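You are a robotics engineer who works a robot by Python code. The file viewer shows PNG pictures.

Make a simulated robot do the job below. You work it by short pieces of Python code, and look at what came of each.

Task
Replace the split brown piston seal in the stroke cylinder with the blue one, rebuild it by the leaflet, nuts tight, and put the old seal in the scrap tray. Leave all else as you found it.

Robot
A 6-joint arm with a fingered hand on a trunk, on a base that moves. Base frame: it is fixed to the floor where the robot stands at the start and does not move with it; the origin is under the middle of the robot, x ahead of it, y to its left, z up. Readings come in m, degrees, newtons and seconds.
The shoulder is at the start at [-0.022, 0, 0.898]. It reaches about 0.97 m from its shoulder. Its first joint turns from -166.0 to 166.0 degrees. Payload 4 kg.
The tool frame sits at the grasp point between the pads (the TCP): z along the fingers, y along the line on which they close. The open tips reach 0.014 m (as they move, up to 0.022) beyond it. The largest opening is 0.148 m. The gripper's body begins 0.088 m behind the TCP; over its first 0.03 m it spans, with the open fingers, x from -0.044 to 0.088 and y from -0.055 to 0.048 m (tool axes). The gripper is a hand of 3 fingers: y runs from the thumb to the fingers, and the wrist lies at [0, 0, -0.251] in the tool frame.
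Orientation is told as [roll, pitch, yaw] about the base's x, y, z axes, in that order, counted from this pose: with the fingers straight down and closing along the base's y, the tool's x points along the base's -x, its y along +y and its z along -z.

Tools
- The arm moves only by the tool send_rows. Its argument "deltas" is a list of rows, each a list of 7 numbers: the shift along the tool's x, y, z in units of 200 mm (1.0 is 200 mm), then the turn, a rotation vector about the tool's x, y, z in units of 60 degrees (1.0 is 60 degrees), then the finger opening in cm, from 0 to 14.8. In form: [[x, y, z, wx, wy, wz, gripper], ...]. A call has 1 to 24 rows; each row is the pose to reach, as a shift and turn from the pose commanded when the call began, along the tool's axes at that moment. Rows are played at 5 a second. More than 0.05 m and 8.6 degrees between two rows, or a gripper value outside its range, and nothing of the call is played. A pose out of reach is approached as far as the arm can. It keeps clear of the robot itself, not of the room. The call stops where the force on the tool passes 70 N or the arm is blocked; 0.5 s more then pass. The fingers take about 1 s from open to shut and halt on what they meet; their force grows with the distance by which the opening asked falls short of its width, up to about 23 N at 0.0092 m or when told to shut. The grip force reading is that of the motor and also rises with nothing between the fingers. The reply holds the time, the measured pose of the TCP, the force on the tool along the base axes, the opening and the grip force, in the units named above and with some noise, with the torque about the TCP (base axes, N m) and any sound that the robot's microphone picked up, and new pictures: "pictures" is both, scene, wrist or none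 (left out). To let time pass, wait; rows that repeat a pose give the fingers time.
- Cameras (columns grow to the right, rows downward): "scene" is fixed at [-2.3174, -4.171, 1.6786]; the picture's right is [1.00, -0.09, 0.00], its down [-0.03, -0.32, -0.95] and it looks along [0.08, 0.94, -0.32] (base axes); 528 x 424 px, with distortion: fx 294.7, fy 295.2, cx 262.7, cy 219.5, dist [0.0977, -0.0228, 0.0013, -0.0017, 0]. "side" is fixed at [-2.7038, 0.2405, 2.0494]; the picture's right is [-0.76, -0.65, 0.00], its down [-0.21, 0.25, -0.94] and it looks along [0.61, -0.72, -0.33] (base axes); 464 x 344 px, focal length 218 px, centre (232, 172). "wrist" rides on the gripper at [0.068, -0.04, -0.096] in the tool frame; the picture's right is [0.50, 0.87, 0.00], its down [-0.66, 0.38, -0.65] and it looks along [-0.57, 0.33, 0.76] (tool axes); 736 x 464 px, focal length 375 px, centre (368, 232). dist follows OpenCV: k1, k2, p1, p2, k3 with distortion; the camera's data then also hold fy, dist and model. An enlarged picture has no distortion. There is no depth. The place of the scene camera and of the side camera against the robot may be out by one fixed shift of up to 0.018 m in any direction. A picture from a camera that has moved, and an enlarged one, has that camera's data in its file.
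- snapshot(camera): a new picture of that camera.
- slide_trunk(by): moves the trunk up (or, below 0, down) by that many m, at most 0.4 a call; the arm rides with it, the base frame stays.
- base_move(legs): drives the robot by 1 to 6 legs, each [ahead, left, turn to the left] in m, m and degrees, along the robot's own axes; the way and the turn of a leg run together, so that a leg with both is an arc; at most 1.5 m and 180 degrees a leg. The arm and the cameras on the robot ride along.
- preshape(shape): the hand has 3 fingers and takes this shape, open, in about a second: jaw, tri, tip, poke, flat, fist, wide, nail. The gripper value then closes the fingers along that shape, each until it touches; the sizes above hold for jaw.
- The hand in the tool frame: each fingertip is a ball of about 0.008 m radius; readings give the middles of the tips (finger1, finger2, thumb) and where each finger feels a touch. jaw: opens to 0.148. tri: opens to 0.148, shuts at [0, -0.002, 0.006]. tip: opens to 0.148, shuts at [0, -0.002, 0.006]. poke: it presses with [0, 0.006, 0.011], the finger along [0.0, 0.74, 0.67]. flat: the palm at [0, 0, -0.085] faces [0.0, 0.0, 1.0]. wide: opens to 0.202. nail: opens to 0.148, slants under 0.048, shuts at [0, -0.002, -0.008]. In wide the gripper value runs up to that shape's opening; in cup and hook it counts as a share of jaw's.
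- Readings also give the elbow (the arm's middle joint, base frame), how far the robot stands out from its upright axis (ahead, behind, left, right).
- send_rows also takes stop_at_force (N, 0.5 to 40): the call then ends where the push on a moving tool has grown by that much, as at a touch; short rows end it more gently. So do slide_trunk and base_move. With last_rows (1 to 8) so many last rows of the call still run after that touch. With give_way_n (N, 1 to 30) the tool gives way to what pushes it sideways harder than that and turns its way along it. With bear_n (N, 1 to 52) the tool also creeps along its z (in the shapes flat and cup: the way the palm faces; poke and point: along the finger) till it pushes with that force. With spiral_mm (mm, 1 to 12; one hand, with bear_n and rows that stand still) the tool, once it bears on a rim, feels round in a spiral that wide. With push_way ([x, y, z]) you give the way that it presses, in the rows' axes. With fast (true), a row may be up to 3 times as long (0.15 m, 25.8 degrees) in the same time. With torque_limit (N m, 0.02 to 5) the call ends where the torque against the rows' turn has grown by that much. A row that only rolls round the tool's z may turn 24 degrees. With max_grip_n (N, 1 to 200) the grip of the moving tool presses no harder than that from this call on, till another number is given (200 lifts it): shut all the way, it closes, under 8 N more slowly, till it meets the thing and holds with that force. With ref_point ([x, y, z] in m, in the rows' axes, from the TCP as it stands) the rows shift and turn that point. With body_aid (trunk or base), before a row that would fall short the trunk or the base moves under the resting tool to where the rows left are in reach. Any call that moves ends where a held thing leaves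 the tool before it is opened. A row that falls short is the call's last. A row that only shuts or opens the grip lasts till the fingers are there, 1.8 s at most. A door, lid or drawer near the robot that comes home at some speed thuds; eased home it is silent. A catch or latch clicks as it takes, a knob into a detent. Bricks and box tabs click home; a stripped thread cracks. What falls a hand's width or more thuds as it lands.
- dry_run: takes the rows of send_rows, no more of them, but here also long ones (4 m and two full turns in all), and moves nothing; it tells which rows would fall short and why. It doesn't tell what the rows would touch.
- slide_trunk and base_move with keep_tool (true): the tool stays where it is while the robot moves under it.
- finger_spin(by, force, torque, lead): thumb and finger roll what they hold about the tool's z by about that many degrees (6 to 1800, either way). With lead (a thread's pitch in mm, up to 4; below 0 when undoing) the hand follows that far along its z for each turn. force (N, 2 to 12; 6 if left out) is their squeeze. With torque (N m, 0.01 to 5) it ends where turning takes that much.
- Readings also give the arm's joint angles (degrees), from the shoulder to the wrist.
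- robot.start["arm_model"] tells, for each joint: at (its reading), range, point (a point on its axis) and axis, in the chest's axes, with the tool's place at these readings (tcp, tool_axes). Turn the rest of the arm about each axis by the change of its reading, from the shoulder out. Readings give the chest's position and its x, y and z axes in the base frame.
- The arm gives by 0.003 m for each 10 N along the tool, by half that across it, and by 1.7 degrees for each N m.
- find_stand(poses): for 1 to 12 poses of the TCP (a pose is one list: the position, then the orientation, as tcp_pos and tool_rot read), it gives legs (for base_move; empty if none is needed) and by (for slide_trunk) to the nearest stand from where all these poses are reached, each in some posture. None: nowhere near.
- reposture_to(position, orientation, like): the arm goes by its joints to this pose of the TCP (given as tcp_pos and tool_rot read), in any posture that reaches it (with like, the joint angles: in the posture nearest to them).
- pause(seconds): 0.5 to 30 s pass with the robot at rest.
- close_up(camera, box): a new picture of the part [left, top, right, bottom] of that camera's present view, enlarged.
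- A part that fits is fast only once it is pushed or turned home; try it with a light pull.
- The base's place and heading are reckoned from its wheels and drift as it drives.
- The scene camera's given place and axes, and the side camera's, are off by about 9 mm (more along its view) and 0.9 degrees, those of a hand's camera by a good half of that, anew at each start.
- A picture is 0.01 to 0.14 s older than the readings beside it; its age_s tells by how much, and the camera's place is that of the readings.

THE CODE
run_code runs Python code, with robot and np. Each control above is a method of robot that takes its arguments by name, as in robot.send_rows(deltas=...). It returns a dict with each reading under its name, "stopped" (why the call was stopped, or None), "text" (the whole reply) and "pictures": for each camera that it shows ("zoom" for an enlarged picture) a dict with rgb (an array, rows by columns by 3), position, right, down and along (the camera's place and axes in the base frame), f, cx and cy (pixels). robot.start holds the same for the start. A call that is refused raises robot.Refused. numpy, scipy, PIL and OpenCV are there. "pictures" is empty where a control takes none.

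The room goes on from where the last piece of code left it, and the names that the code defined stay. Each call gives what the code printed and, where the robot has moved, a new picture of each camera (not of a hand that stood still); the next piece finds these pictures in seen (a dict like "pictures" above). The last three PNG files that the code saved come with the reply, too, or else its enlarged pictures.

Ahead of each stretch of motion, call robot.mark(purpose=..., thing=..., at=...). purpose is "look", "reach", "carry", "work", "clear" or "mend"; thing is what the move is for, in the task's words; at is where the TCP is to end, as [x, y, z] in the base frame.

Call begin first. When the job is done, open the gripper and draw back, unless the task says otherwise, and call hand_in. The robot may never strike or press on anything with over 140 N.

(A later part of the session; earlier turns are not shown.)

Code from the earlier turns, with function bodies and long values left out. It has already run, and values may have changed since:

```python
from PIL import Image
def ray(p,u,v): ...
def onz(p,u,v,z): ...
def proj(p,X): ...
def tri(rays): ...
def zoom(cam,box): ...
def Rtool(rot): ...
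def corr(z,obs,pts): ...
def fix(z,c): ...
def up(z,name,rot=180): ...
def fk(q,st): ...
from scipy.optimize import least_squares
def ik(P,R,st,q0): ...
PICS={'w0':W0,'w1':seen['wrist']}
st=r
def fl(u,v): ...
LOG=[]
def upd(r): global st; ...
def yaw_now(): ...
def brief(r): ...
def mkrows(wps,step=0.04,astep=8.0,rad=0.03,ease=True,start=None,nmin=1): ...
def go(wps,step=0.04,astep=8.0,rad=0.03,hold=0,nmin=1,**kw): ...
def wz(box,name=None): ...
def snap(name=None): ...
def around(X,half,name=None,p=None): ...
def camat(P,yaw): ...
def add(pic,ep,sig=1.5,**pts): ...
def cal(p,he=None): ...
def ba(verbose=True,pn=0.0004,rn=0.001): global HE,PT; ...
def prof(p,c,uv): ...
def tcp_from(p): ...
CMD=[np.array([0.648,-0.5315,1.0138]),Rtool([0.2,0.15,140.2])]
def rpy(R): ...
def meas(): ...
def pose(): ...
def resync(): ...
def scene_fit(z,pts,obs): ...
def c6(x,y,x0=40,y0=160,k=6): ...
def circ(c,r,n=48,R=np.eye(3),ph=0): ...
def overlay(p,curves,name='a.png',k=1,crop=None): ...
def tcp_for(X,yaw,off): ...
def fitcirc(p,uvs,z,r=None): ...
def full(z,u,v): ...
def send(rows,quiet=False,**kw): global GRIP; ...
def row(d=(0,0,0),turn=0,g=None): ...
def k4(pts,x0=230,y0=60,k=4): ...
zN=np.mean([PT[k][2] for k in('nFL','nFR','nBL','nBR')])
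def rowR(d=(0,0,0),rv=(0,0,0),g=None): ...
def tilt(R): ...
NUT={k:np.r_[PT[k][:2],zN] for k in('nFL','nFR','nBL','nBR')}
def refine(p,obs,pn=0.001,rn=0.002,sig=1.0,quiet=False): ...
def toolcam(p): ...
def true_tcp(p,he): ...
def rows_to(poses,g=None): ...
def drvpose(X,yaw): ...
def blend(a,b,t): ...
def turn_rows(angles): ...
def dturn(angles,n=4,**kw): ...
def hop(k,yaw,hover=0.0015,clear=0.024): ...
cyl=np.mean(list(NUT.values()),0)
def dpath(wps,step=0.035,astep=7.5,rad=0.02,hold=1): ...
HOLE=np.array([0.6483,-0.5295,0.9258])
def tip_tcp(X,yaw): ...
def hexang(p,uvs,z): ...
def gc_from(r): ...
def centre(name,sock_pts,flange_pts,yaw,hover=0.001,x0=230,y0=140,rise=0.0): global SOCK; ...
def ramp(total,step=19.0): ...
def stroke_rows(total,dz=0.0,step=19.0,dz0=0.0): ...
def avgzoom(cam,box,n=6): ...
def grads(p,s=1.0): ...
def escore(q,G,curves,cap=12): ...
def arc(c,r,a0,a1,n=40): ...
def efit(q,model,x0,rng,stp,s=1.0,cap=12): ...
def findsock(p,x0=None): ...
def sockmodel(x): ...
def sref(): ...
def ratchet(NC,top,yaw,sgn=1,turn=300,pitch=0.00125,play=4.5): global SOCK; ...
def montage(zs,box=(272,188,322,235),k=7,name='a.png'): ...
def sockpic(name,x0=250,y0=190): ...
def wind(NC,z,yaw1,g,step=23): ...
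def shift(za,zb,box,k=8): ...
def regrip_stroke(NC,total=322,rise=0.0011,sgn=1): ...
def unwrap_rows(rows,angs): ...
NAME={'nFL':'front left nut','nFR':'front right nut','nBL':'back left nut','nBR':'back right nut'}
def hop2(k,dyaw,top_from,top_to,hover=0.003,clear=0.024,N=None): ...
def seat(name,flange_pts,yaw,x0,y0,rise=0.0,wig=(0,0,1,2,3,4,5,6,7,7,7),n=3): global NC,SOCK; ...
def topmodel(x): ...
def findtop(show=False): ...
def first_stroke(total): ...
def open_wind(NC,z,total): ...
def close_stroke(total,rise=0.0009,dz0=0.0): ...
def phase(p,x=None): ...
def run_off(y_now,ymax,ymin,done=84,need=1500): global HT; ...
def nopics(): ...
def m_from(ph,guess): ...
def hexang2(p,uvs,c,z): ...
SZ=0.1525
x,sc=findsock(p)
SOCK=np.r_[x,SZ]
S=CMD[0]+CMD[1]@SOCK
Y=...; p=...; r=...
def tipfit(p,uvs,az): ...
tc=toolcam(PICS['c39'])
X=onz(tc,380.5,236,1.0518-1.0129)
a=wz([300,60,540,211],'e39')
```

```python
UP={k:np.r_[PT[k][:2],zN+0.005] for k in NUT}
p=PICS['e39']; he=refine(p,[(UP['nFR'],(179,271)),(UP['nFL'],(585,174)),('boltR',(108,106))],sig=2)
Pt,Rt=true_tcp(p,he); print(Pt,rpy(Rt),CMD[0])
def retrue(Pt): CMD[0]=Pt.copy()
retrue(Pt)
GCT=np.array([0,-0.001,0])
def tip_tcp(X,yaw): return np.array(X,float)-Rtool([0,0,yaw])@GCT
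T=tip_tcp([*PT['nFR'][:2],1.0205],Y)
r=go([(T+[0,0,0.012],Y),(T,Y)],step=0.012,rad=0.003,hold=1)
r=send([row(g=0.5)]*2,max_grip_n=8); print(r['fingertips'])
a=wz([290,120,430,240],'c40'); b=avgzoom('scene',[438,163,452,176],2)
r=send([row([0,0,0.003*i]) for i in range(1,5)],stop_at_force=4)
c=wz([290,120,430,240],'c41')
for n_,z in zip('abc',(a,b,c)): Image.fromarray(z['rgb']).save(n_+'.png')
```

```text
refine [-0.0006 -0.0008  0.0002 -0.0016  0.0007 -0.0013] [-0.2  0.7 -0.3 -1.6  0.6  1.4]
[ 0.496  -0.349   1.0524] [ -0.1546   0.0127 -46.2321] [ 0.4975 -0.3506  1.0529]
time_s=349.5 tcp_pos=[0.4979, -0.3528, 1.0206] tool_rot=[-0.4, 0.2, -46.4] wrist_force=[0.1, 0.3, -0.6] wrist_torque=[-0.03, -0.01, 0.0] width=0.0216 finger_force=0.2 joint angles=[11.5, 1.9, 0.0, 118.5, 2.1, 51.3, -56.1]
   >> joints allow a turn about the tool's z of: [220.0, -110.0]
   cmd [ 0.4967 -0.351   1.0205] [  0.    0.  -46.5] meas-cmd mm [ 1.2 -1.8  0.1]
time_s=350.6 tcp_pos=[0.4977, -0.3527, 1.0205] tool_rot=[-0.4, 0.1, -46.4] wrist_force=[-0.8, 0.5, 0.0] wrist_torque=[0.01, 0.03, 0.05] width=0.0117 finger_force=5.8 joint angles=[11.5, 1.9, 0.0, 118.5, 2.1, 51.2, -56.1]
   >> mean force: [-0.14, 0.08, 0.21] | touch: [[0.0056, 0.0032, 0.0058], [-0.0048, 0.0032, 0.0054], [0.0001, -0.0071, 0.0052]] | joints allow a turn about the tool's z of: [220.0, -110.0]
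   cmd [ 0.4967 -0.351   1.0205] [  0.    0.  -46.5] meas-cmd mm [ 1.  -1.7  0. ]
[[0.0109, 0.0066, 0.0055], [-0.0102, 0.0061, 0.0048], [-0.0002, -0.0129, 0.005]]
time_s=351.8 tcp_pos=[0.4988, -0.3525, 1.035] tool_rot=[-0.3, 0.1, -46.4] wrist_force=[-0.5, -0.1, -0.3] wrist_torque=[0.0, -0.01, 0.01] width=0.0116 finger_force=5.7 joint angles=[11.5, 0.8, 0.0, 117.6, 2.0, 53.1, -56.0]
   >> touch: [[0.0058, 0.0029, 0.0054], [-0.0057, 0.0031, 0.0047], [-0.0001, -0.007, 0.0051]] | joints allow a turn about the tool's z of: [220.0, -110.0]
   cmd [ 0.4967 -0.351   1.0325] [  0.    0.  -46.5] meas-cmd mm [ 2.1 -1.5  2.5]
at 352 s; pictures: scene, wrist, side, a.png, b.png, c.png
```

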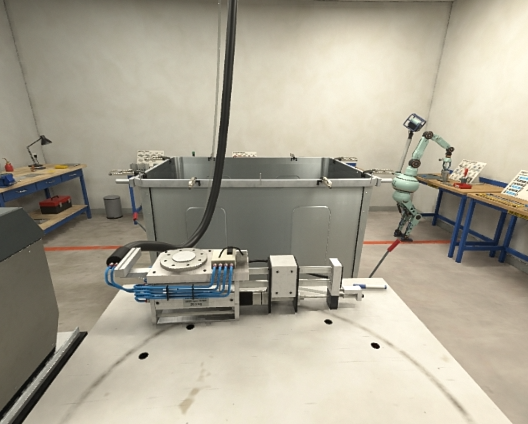

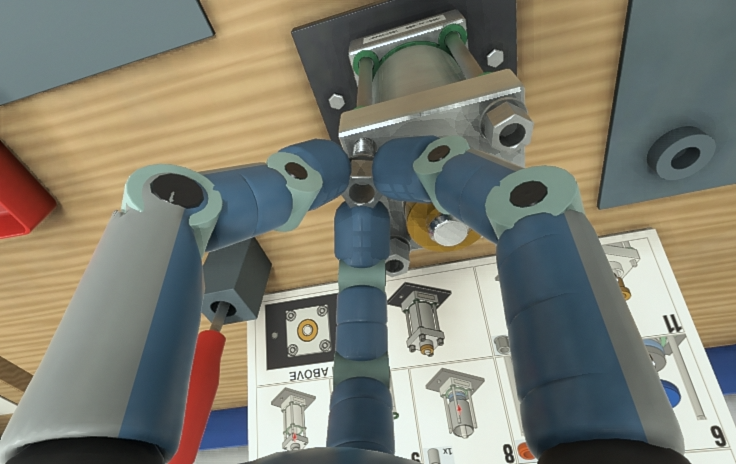

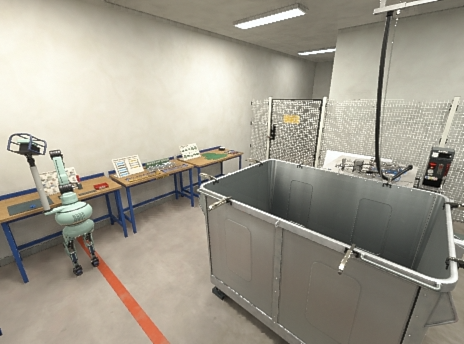

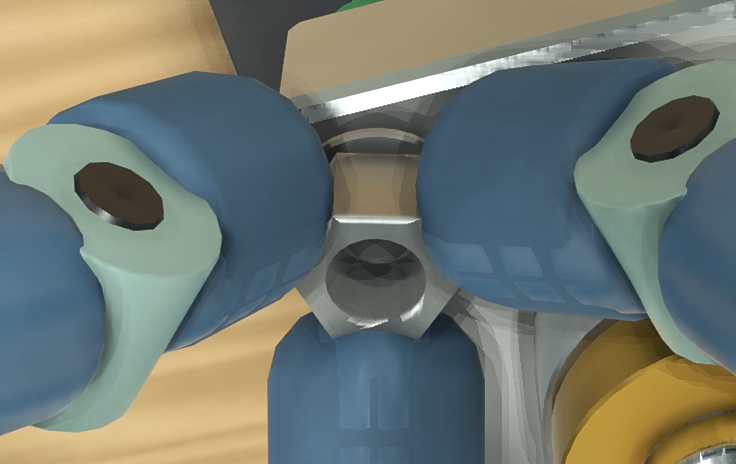

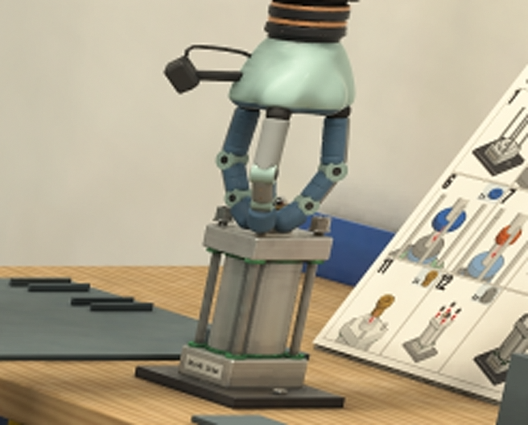

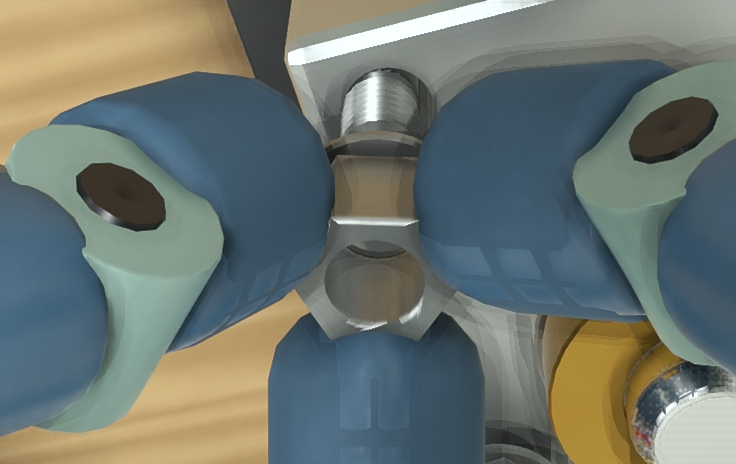

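```python
tc=toolcam(PICS['c41']); print('held nut',onz(tc,374,283,0.0076))
SPOT={'nFR':[0.429,-0.465],'nFL':[0.4283,-0.507],'nBR':[0.4276,-0.549],'nBL':[0.4269,-0.591]}
YAWN={'nFR':313.5}
k='nFR'; T=tip_tcp([*SPOT[k],0.888],Y)
robot.mark(purpose='carry',thing=NAME[k],at=list(T-[0,0,0.008]))
P=CMD[0].copy()
r=go([(P+[-0.005,-0.008,0.012],Y),(T+[0.012,0.025,0.14],Y),(T+[0,0,0.03],Y),(T,Y)],step=0.035,rad=0.04,quiet=True)
r=send([row([0,0,-0.002*i]) for i in range(1,8)],stop_at_force=2)
a=wz([290,120,430,240],'c42'); b=avgzoom('scene',[440,178,456,190],2)
for n_,z in zip('ab',(a,b)): Image.fromarray(z['rgb']).save(n_+'.png')
```

```text
held nut [-0.0005 -0.0006  0.0076]
time_s=355.8 tcp_pos=[0.43, -0.4657, 0.8805] tool_rot=[-0.3, 0.1, -46.4] wrist_force=[-1.0, 0.2, -0.2] wrist_torque=[-0.03, -0.02, 0.0] width=0.0115 finger_force=6.1 joint angles=[30.5, 16.5, 0.0, 130.0, 9.6, 26.4, -82.3]
   >> touch: [[0.0062, 0.003, 0.0045], [-0.0057, 0.0024, 0.0048], [0.0001, -0.0067, 0.0057]] | joints allow a turn about the tool's z of: [250.0, -90.0] | stopped in row 6: the force on the tool changed by as much as was asked; the commanded pose now lies on the row's line, as far along as the tool got
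   STOPPED stopped in row 6: the force on the tool changed by as much as was asked; the commanded pose now lies on the row's line, as far along as the tool got
   cmd [ 0.4297 -0.4643  0.8805] [  0.    0.  -46.5] meas-cmd mm [ 0.3 -1.4 -0. ]
at 356 s; pictures: scene, wrist, side, a.png, b.png
```

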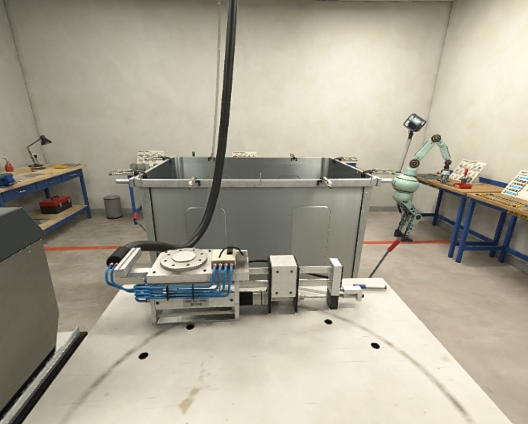

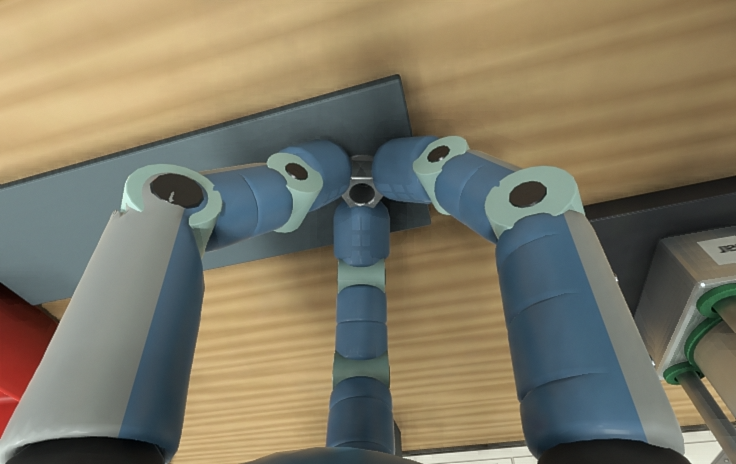

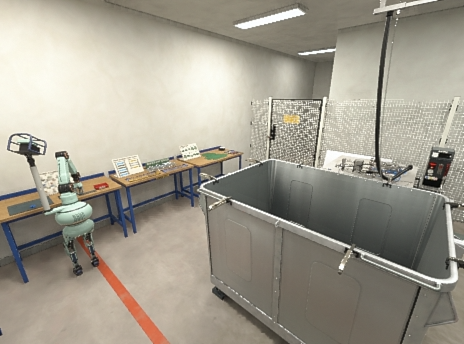

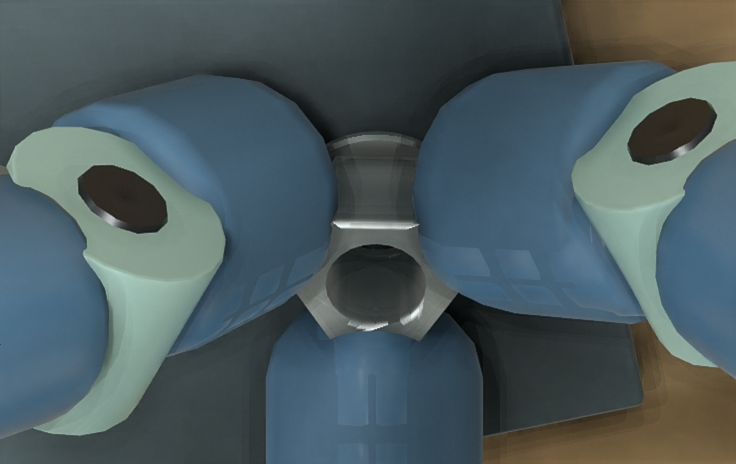

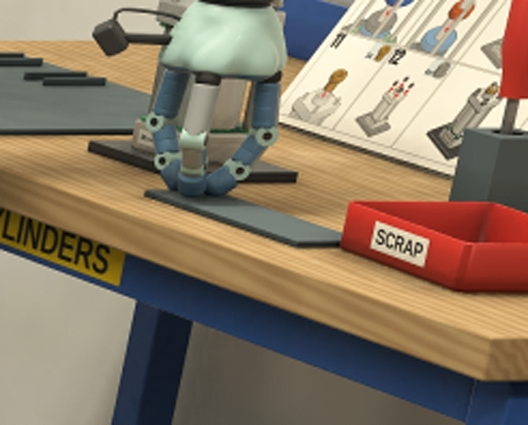

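```python
robot.mark(purpose='clear',thing=NAME[k],at=list(CMD[0]+[0,0,0.03]))
r=send([row([0,0,0.0003],g=2.2)],quiet=True)
a=wz([290,120,430,240],'c43'); Image.fromarray(a['rgb']).save('a.png')
def to_nut(k,Y,hover=0.045):
    P=CMD[0].copy(); T=tip_tcp([*PT[k][:2],zN+hover],Y)
    robot.mark(purpose='reach',thing=NAME[k],at=[T[0],T[1],1.0205])
    v=T-P; v[2]=0; v/=np.linalg.norm(v)
    r=go([(P+[0,0,0.035],None,2.2),(np.r_[(P+v*0.03)[:2],1.06],Y),(T+[0,0,0.012]-v*0.02,Y),(T,Y)],step=0.035,rad=0.04,hold=1)
    p=snap(); z=wz([240,30,500,194],'n_'+k); return z
k='nFL'; Y=350; z=to_nut(k,Y); Image.fromarray(z['rgb']).save('b.png')
```

```text
time_s=359.6 tcp_pos=[0.4985, -0.2998, 1.0533] tool_rot=[-0.1, 0.3, -10.1] wrist_force=[0.4, 0.1, -0.3] wrist_torque=[0.01, 0.0, 0.04] width=0.0232 finger_force=0.0 joint angles=[3.2, -1.5, 0.0, 117.0, 0.5, 56.0, -83.2]
   >> joints allow a turn about the tool's z of: [250.0, -90.0]
   cmd [ 0.4971 -0.2987  1.0529] [  0.   0. -10.] meas-cmd mm [ 1.4 -1.1  0.4]
at 360 s; pictures: scene, wrist, side, a.png, b.png
```

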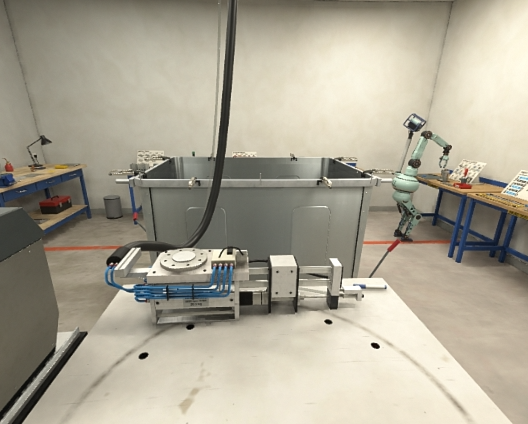

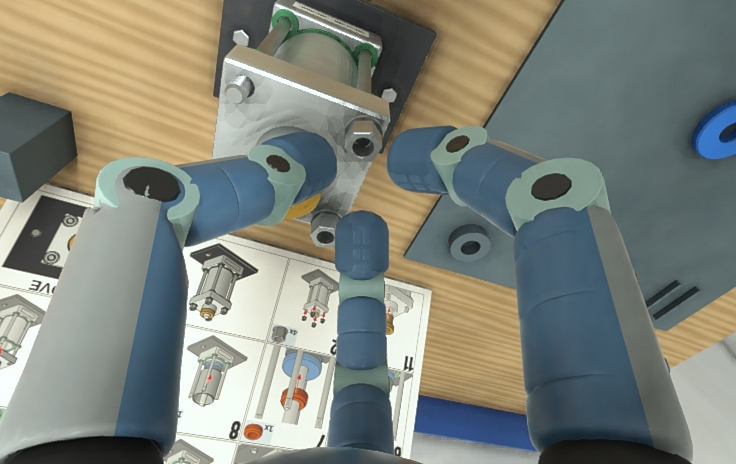

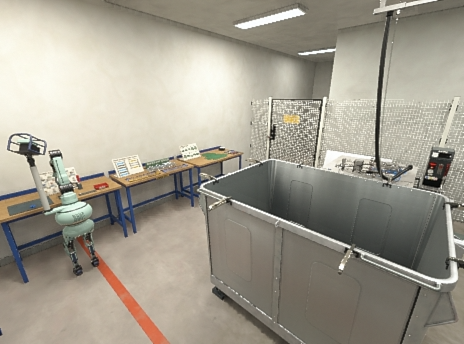

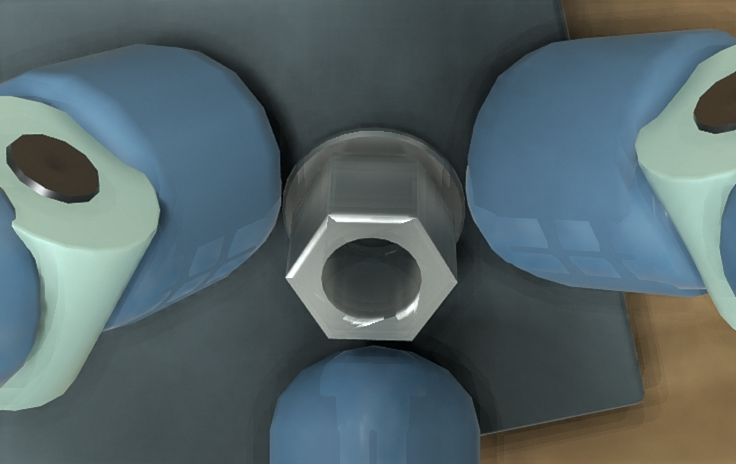

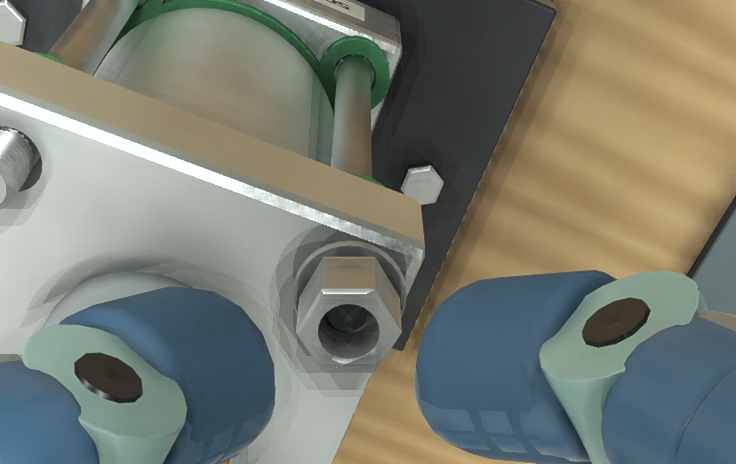

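```python
GCT=np.array([-0.0004,-0.0007,0])
def take_nut(k,uv,zg=1.0205):
    tc=toolcam(PICS['n_'+k]); X=onz(tc,*uv,CMD[0][2]-(zN+0.005)); d=CMD[1]@np.r_[(X-GCT)[:2],0]; print('nut in tool',X)
    T=np.r_[(CMD[0]+d)[:2],zg]
    go([(T+[0,0,0.014],None),(T,None)],step=0.012,rad=0.003,hold=1,quiet=True)
    r=send([row(g=0.5)],max_grip_n=8,quiet=True); print(r['width'],r['finger_force'],r.get('touch'))
    r=send([row([0,0,0.003*i]) for i in range(1,5)],stop_at_force=4,quiet=True); print('lifted',r['stopped'],r['width'],r['wrist_force'],r.get('touch'))
    return r['stopped'] is None and r['width']>0.009
def put_nut(k,Y):
    YAWN[k]=Y; T=tip_tcp([*SPOT[k],0.886],Y); P=CMD[0].copy()
    robot.mark(purpose='carry',thing=NAME[k],at=list(T-[0,0,0.006]))
    v=T-P; v[2]=0; v/=np.linalg.norm(v)
    go([(P+[0,0,0.028],None),(np.r_[(T-v*0.035)[:2],1.05],Y),(T+[0,0,0.03],Y),(T,Y)],step=0.035,rad=0.04,quiet=True)
    r=send([row([0,0,-0.002*i]) for i in range(1,7)],stop_at_force=2,quiet=True); print('down',r['tcp_pos'],r['stopped'] is not None,r['width'])
    CMD[0][2]=0.8805
    robot.mark(purpose='clear',thing=NAME[k],at=list(CMD[0]+[0,0,0.03]))
    send([row([0,0,0.0003],g=2.2)],quiet=True)
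    a=wz([290,120,430,240],'put_'+k); Image.fromarray(a['rgb']).resize((368,232)).save('a.png')
if take_nut('nFL',(348,333)):
    put_nut('nFL',330)
    z=to_nut('nBR',281); Image.fromarray(z['rgb']).save('b.png')
```

```text
nut in tool [-0.0009 -0.0003  0.04  ]
0.0134 6.4 [[0.006, 0.0022, 0.0046], [-0.0052, 0.003, 0.0044], [0.0003, -0.0061, 0.0053]]
lifted None 0.0117 [-0.8, -0.8, -0.6] [[0.0063, 0.0032, 0.0051], [-0.0046, 0.0024, 0.0047], [0.0002, -0.007, 0.0056]]
down [0.4286, -0.507, 0.8809] True 0.0121
time_s=371.8 tcp_pos=[0.5497, -0.3537, 1.0519] tool_rot=[-0.2, 0.1, -79.2] wrist_force=[0.5, 0.0, 0.2] wrist_torque=[-0.04, -0.03, -0.01] width=0.0207 finger_force=0.0 joint angles=[10.4, 6.5, 0.0, 106.5, 1.9, 58.7, -22.0]
   >> joints allow a turn about the tool's z of: [190.0, -150.0]
   cmd [ 0.5485 -0.3524  1.0529] [  0.   0. -79.] meas-cmd mm [ 1.2 -1.3 -1. ]
at 372 s; pictures: scene, wrist, side, a.png, b.png
```

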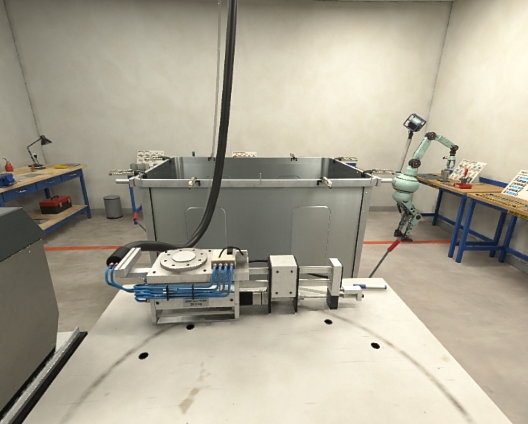

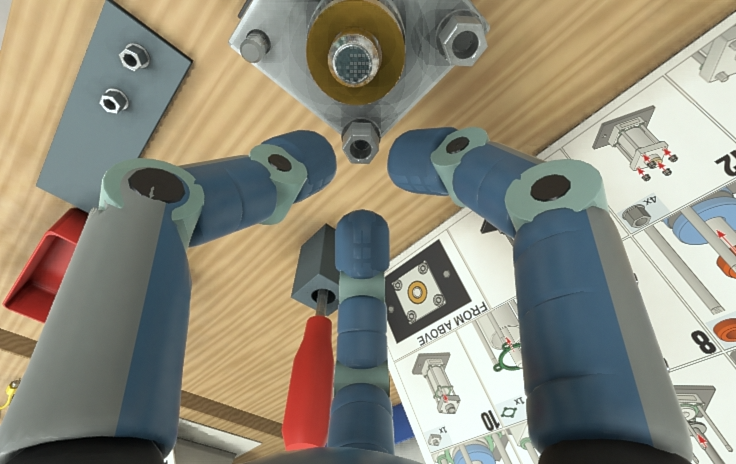

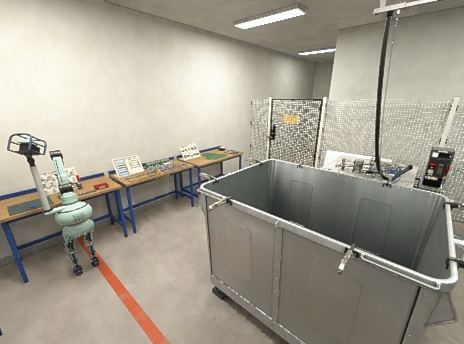

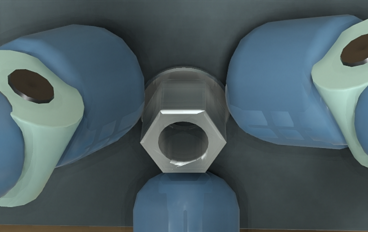

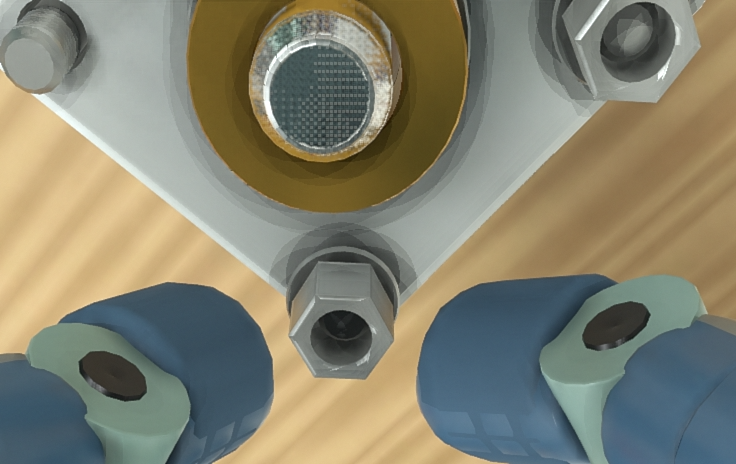

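```python
if take_nut('nBR',(341,338)):
    put_nut('nBR',281)
    z=to_nut('nBL',262); Image.fromarray(z['rgb']).save('b.png')
```

```text
nut in tool [-0.0021 -0.0007  0.04  ]
0.0105 5.4 [[0.0072, 0.0034, 0.0057], [-0.0037, 0.0013, 0.0048], [-0.0005, -0.0061, 0.006]]
lifted None 0.0112 [-0.4, 0.2, 0.1] [[0.0067, 0.0043, 0.0049], [-0.0034, 0.0018, 0.0051], [0.0001, -0.0059, 0.006]]
down [0.4277, -0.5499, 0.8804] True 0.0119
time_s=383.8 tcp_pos=[0.5493, -0.3013, 1.0519] tool_rot=[-0.2, -0.2, -97.7] wrist_force=[0.3, 0.1, 0.4] wrist_torque=[-0.02, -0.01, 0.0] width=0.0204 finger_force=0.1 joint angles=[3.2, 5.7, 0.0, 107.4, 0.4, 58.3, 4.6]
   >> joints allow a turn about the tool's z of: [160.0, -170.0]
   cmd [ 0.5499 -0.3007  1.0529] [  0.   0. -98.] meas-cmd mm [-0.6 -0.6 -1. ]
at 384 s; pictures: scene, wrist, side, a.png, b.png
```

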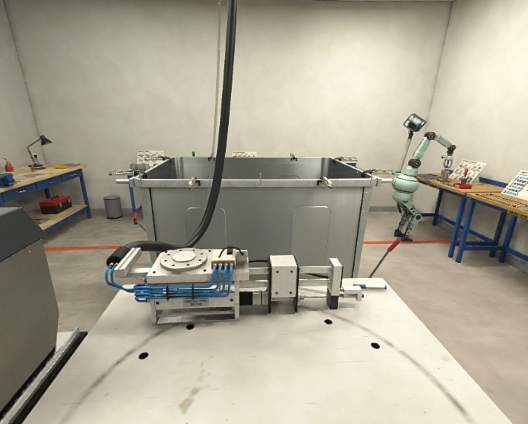

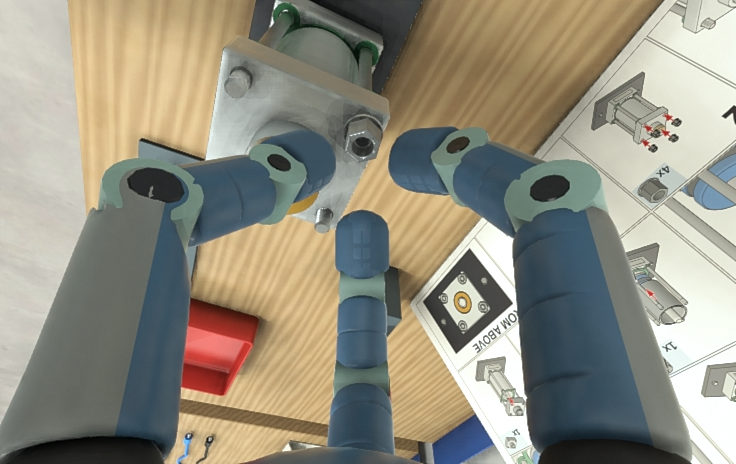

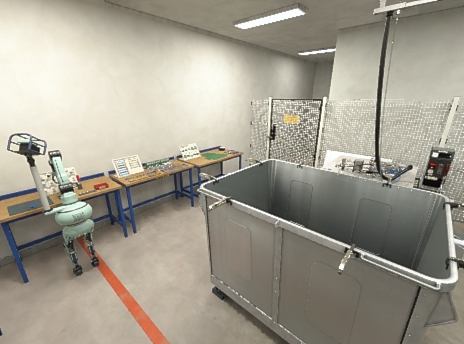

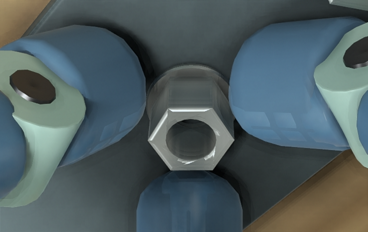

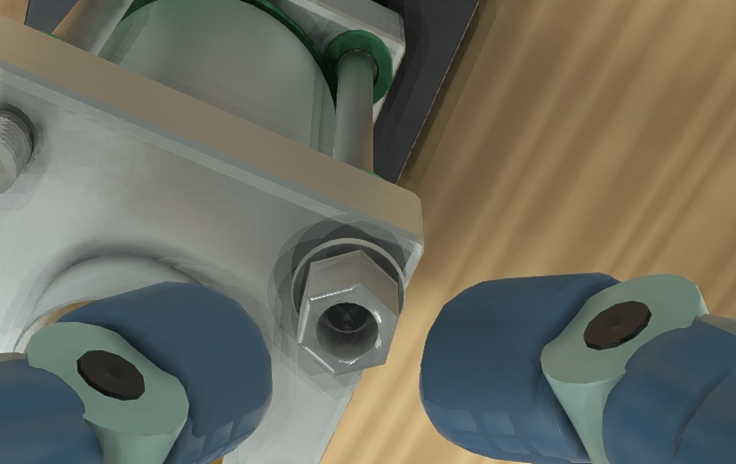

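```python
if take_nut('nBL',(347.5,332)):
    put_nut('nBL',268.5)
    P=CMD[0].copy(); Y=268.5; T=tip_tcp([*cyl[:2],1.075],Y); v=T-P; v[2]=0; v/=np.linalg.norm(v)
    robot.mark(purpose='reach',thing='brass bush',at=[T[0],T[1],1.024])
    r=go([(P+[0,0,0.035],None,2.2),(np.r_[(P+v*0.04)[:2],1.07],Y,4),(T+[0,0,0.005]-v*0.03,Y,5.5),(T,Y,5.5)],step=0.035,rad=0.04,hold=1)
    p=snap('w44'); z=wz([240,40,490,198],'c44'); Image.fromarray(z['rgb']).save('b.png')
```

```text
nut in tool [-0.0008 -0.0004  0.04  ]
0.0124 6.9 [[0.0046, 0.0039, 0.0055], [-0.0052, 0.002, 0.0045], [0.001, -0.0084, 0.0056]]
lifted None 0.0112 [-0.2, 0.7, 0.1] [[0.0049, 0.0047, 0.0067], [-0.0048, 0.0014, 0.005], [0.001, -0.0072, 0.0051]]
down [0.4266, -0.5928, 0.8816] True 0.0104
time_s=396.5 tcp_pos=[0.5252, -0.3272, 1.0744] tool_rot=[-0.3, 0.2, -91.5] wrist_force=[0.0, 0.3, -0.8] wrist_torque=[0.03, 0.02, 0.0] width=0.0542 finger_force=0.0 joint angles=[7.3, 1.0, 0.0, 109.6, 1.3, 60.8, -6.3]
   >> joints allow a turn about the tool's z of: [170.0, -160.0]
   cmd [ 0.5233 -0.3262  1.075 ] [  0.    0.  -91.5] meas-cmd mm [ 1.9 -1.  -0.6]
at 397 s; pictures: scene, wrist, side, a.png, b.png
```

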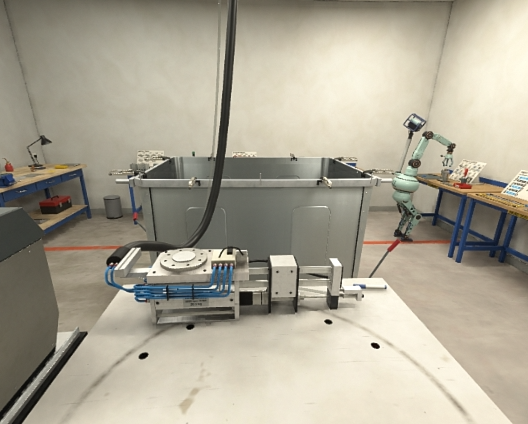

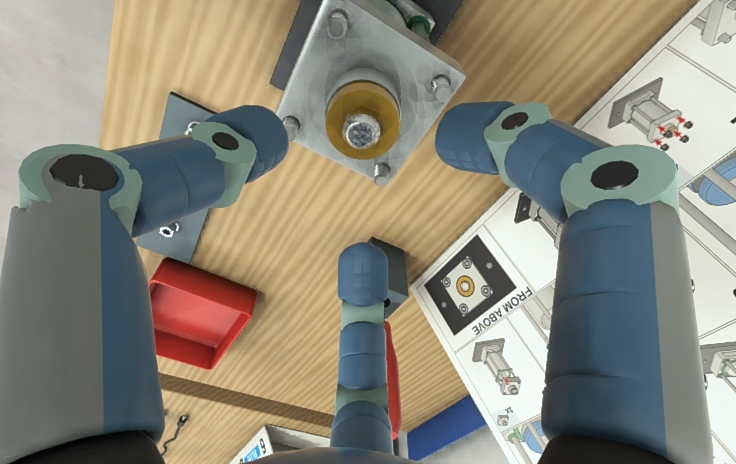

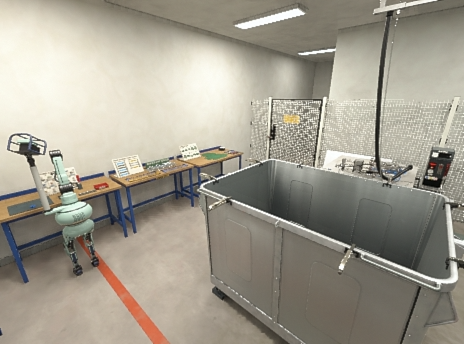

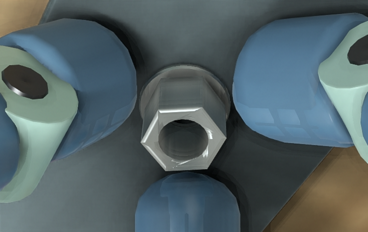

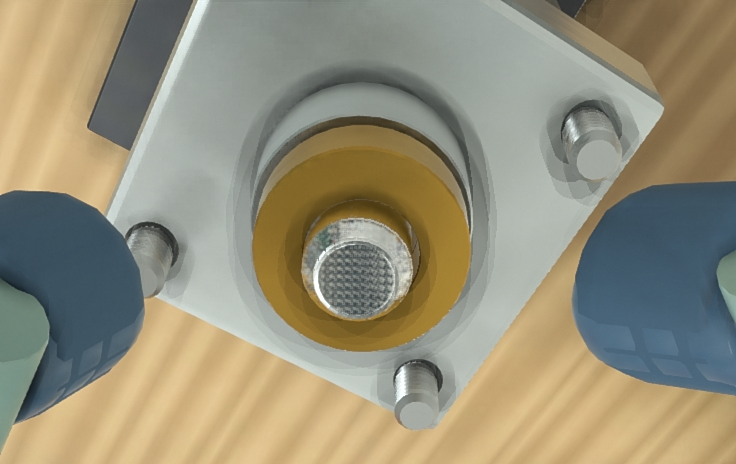

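```python
STUD={k:np.r_[PT[k][:2],zN-0.0006] for k in NUT}
p=PICS['c44']; he=refine(p,[(STUD['nBL'],(597,160)),(STUD['nBR'],(416,415)),('rodtop',(355.5,280)),('plFR',(87,127))],sig=1.5)
Pt,Rt=true_tcp(p,he); print(Pt,rpy(Rt),CMD[0]); q=cal(p,he)
cyl=np.r_[np.mean([PT[k][:2] for k in NUT],0),zN]; print(cyl)
def fitzr(q,uvs,c,z0=1.0,r0=0.015):
    o=least_squares(lambda x:np.linalg.norm(np.array([onz(q,*uv,x[0]) for uv in uvs])[:,:2]-c[:2],axis=1)-x[1],[z0,r0]); return o.x.round(4),round(float(np.abs(o.fun).max()),4)
print('bush top',fitzr(q,[(361,146),(252,250),(360,351),(471,250),(283,176),(440,177),(285,322),(438,320)],cyl,1.018))
for n_,uv,rr in[('bush bottom',(362,124),0.015),('boss top',(363,116),0.016),('boss base',(365,82),0.016)]:
    o,d=ray(q,*uv); 
    for r_ in(0.015,0.016):
        t=least_squares(lambda t:np.linalg.norm((o+t[0]*d)[:2]-cyl[:2])-r_,[0.14]).x[0]; print(n_,r_,(o+t*d).round(4))
print('cap corner',onz(q,664,108,0.9965),onz(q,437,428,0.9965))
```

```text
refine [-0.0009 -0.0017 -0.0002  0.0018 -0.0004 -0.0001] [-0.3 -0.3 -0.  -0.3 -0.   0.3  0.2 -0.3]
[ 0.5246 -0.3265  1.0743] [ -0.2153  -0.0283 -91.2607] [ 0.5233 -0.3262  1.075 ]
[ 0.5225 -0.3263  1.0079]
bush top (array([1.019, 0.016]), 0.0007)
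bush bottom 0.015 [ 0.516  -0.3128  1.008 ]
bush bottom 0.016 [ 0.5156 -0.3119  1.0109]
boss top 0.015 [ 0.5161 -0.3128  1.0047]
boss top 0.016 [ 0.5156 -0.3119  1.0076]
boss base 0.015 [ 0.5161 -0.3128  0.9893]
boss base 0.016 [ 0.5157 -0.3119  0.9925]
cap corner [ 0.5574 -0.2922  0.9965] [ 0.5566 -0.3596  0.9965]
at 397 s; pictures: none, as the robot has not moved
```

```python
retrue(Pt)
T=tip_tcp([*cyl[:2],1.0245],Y)
r=go([(T+[0,0,0.02],Y,4.6),(T,Y,4.4)],step=0.018,rad=0.003,hold=1,quiet=True)
r=send([row(g=1.8)],max_grip_n=10); print(r['fingertips'])
wz([270,100,450,260],'bush_grip')
r=send([row([0,0,0.005*i]) for i in range(1,11)],stop_at_force=5)
a=wz([250,60,470,260],'c45'); b=avgzoom('scene',[438,160,454,176],2); PICS['s45']=b
Image.fromarray(a['rgb']).save('a.png'); Image.fromarray(b['rgb'][110:290,170:350]).resize((900,900),Image.BICUBIC).save('b.png')
```

```text
time_s=398.8 tcp_pos=[0.5229, -0.3255, 1.0283] tool_rot=[-0.1, 0.1, -91.3] wrist_force=[-0.3, 3.8, 11.8] wrist_torque=[0.01, -0.01, -0.03] width=0.0244 finger_force=9.8 joint angles=[7.1, 4.0, 0.0, 114.2, 1.5, 53.2, -6.3]
   >> mean force: [-0.37, 1.13, 5.75] | touch: [[0.0121, 0.0071, 0.0106], [-0.0148, 0.0093, 0.0099], [0.0007, -0.0133, 0.004]] | joints allow a turn about the tool's z of: [170.0, -160.0]
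   cmd [ 0.5232 -0.326   1.0245] [  0.    0.  -91.5] meas-cmd mm [-0.3  0.5  3.8]
[[0.016, 0.0054, 0.0039], [-0.017, 0.011, 0.0047], [0.0004, -0.0158, 0.004]]
time_s=399.8 tcp_pos=[0.5227, -0.3266, 1.0323] tool_rot=[-0.2, 0.0, -91.3] wrist_force=[-0.2, 0.6, 3.8] wrist_torque=[-0.07, 0.03, -0.02] width=0.0231 finger_force=10.1 joint angles=[7.1, 3.6, 0.0, 113.8, 1.4, 54.1, -6.2]
   >> touch: [[0.0126, 0.0082, 0.0118], [-0.0165, 0.0058, 0.012], [-0.0037, -0.0147, 0.0115]] | joints allow a turn about the tool's z of: [170.0, -160.0] | stopped in row 3: the force on the tool changed by as much as was asked; the commanded pose now lies on the row's line, as far along as the tool got
   STOPPED stopped in row 3: the force on the tool changed by as much as was asked; the commanded pose now lies on the row's line, as far along as the tool got
   cmd [ 0.5232 -0.326   1.0323] [  0.    0.  -91.5] meas-cmd mm [-0.5 -0.6  0. ]
at 400 s; pictures: scene, wrist, side, a.png, b.png
```

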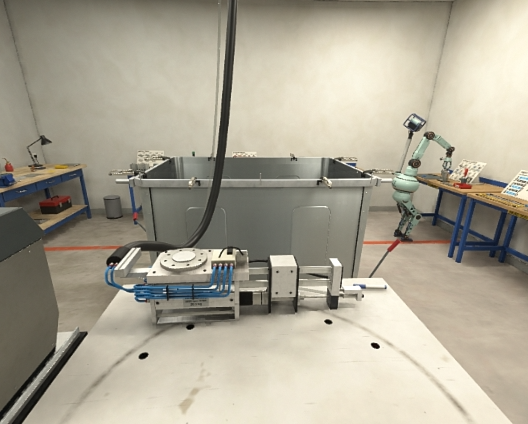

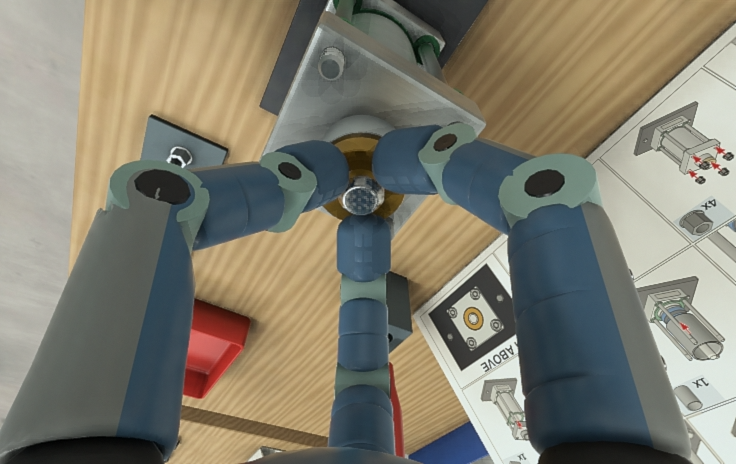

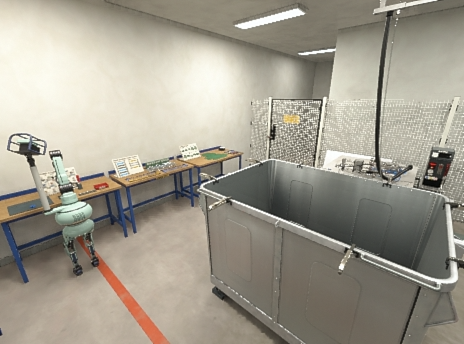

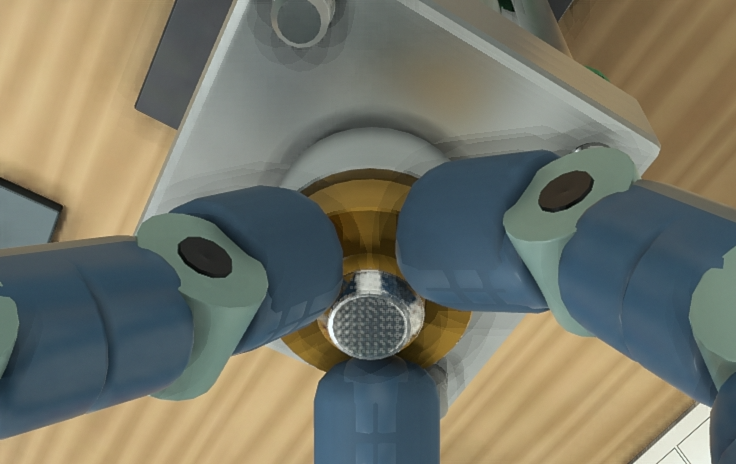

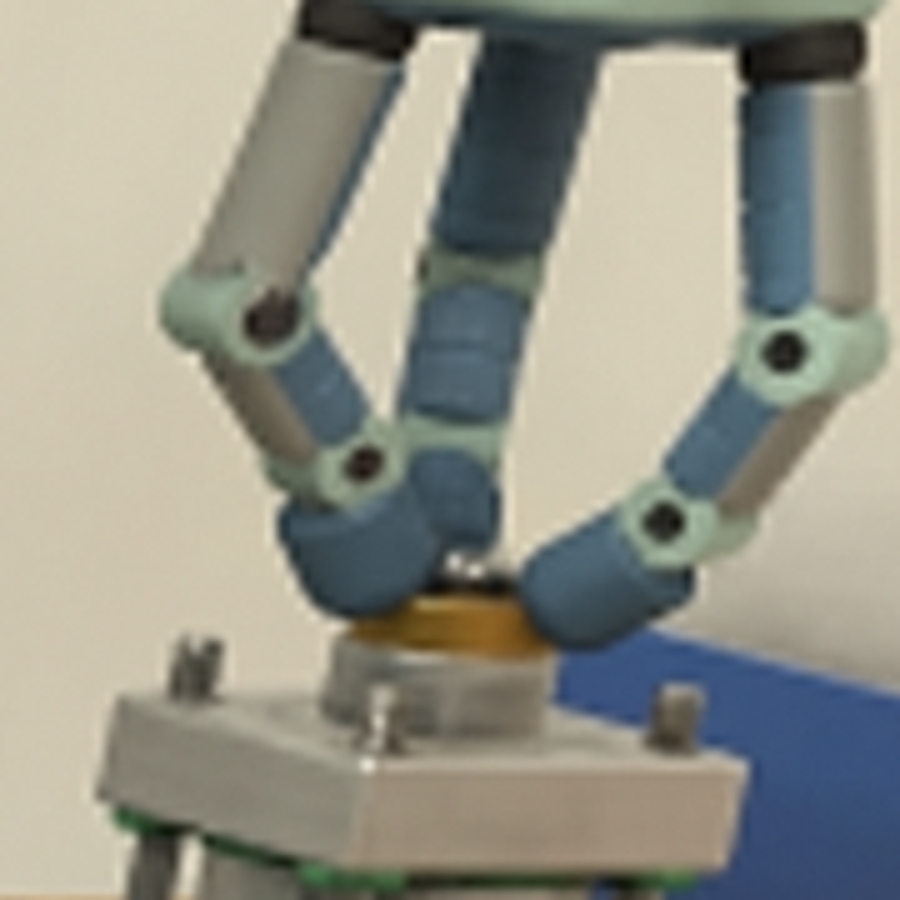

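```python
seen_=set()
for l in LOG:
    if l['finger_force']<0.5:
        t=np.array(l['fingertips']); w=round(l['width'],3)
        if w in seen_: continue
        seen_.add(w); c=t[:,:2].mean(0)
        print(w,l['shape'],'r',np.linalg.norm(t[:,:2]-c,axis=1).mean().round(4),'z',t[:,2].mean().round(4),'c',c.round(4))
print(st['fingertips'])
ims=[PICS[k]['rgb'][70:230,130:360] for k in('w39','w20','w44','w5')]
Image.fromarray(np.vstack([np.hstack(ims[:2]),np.hstack(ims[2:])])).resize((1380,960),Image.BICUBIC).save('a.png')
Image.fromarray(PICS['bush_grip']['rgb']).save('b.png')
```

```text
0.148 jaw r 0.0819 z 0.0065 c [-0.0003  0.0003]
0.123 jaw r 0.0632 z 0.008 c [-0.0002 -0.0013]
0.056 jaw r 0.0346 z 0.006 c [ 0.0006 -0.0013]
0.137 tip r 0.0773 z 0.0077 c [ 0.0005 -0.0008]
0.03 tip r 0.0181 z 0.0041 c [ 0.0001 -0.0012]
0.025 tip r 0.0134 z 0.0033 c [-0.0004 -0.0015]
0.023 tip r 0.0198 z 0.0062 c [-0.0007  0.0002]
0.06 tip r 0.0383 z 0.0059 c [ 0.0002 -0.0001]
0.065 tip r 0.0405 z 0.0064 c [ 0.0001 -0.0001]
0.05 tip r 0.0319 z 0.0056 c [ 0.0003 -0.0002]
0.041 tip r 0.0278 z 0.006 c [0.0005 0.0002]
0.037 tip r 0.0262 z 0.006 c [-0.0001 -0.0001]
0.036 tip r 0.027 z 0.0064 c [-0.0004 -0.0002]
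0.038 tip r 0.0263 z 0.0058 c [-0.0002 -0.0002]
0.039 tip r 0.0269 z 0.006 c [-0.0002 -0.0001]
0.062 tip r 0.0381 z 0.0056 c [-0.0002  0.0004]
0.022 tip r 0.019 z 0.0064 c [ 0.0003 -0.0008]
0.021 tip r 0.018 z 0.0064 c [0.0002 0.0004]
0.02 tip r 0.019 z 0.006 c [ 0.     -0.0003]
0.054 tip r 0.0355 z 0.0064 c [0.0005 0.0005]
0.043 tip r 0.0301 z 0.0063 c [-0.0002 -0.0004]
[[0.0147, 0.0057, 0.004], [-0.0155, 0.0105, 0.0053], [0.0006, -0.0136, 0.0034]]
at 400 s; pictures: a.png, b.png
```

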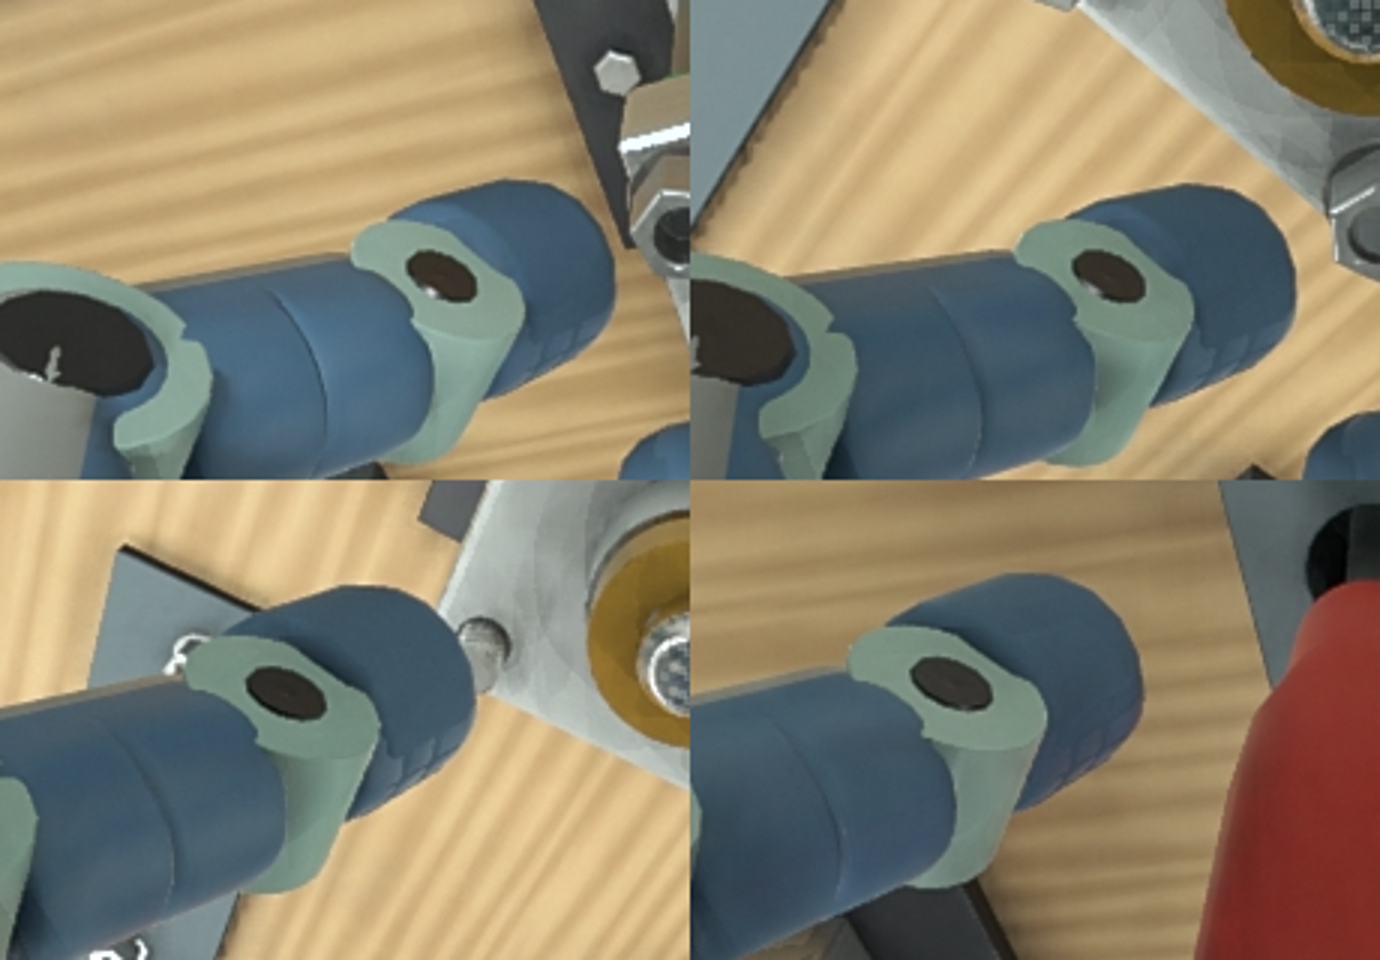

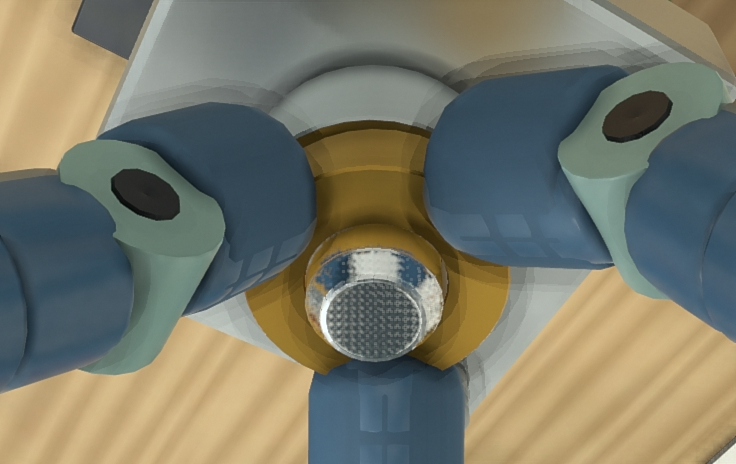

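```python
def tipfit(p,uvs,az,R=None):
    tc=toolcam(p); D=np.array([ray(tc,*uv)[1] for uv in uvs]); o=tc['position']; u=np.array([np.cos(np.radians(az)),np.sin(np.radians(az)),0])
    def f(x):
        c=u*x[0]+[0,0,x[1]]; return np.linalg.norm(np.cross(c-o,D),axis=1)-(x[2] if R is None else R)
    s_=least_squares(f,[0.02,0.008,0.009]); return s_.x.round(4),round(float(np.abs(s_.fun).max()),4)
p=PICS['bush_grip']
print('thumb',tipfit(p,[(210,102),(250,107),(280,121),(303,150),(315,190),(316,215),(307,248),(285,268)],-90))
print('f1',tipfit(p,[(478,82),(455,96),(438,122),(427,152),(424,190),(428,220),(445,243),(475,260)],30))
tc=toolcam(p)
def fit3(q,uvs,r,z0):
    o=least_squares(lambda x:np.linalg.norm(np.array([onz(q,*uv,x[2]) for uv in uvs])[:,:2]-x[:2],axis=1)-r,[0,0,z0]); return o.x.round(4),round(float(np.abs(o.fun).max()),5)
print('flange top',fit3(tc,[(320,175),(372,168),(420,176),(508,275),(500,320),(475,353),(440,372),(247,295),(265,333),(300,364)],0.016,0.01))
print('rod top',onz(tc,370,320,0.001))
print(tcp_from(p))
p=PICS['c45']
print('now thumb',tipfit(p,[(262,186),(300,193),(325,212),(340,245),(343,280),(333,305)],-90),tcp_from(p))
```

```text
thumb (array([0.0196, 0.0073, 0.0103]), 0.0003)
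f1 (array([0.0187, 0.0128, 0.0113]), 0.0004)
flange top (array([-0.004 ,  0.002 ,  0.0107]), 0.00034)
rod top [-0.0025  0.0003  0.001 ]
(array([ 0.523 , -0.3241,  1.0292]), array([ -0.0049,   0.0927, -91.3582]))
now thumb (array([0.0171, 0.0059, 0.0105]), 0.0002) (array([ 0.5232, -0.3252,  1.0339]), array([ -0.1864,   0.0417, -91.3137]))
at 400 s; pictures: none, as the robot has not moved
```

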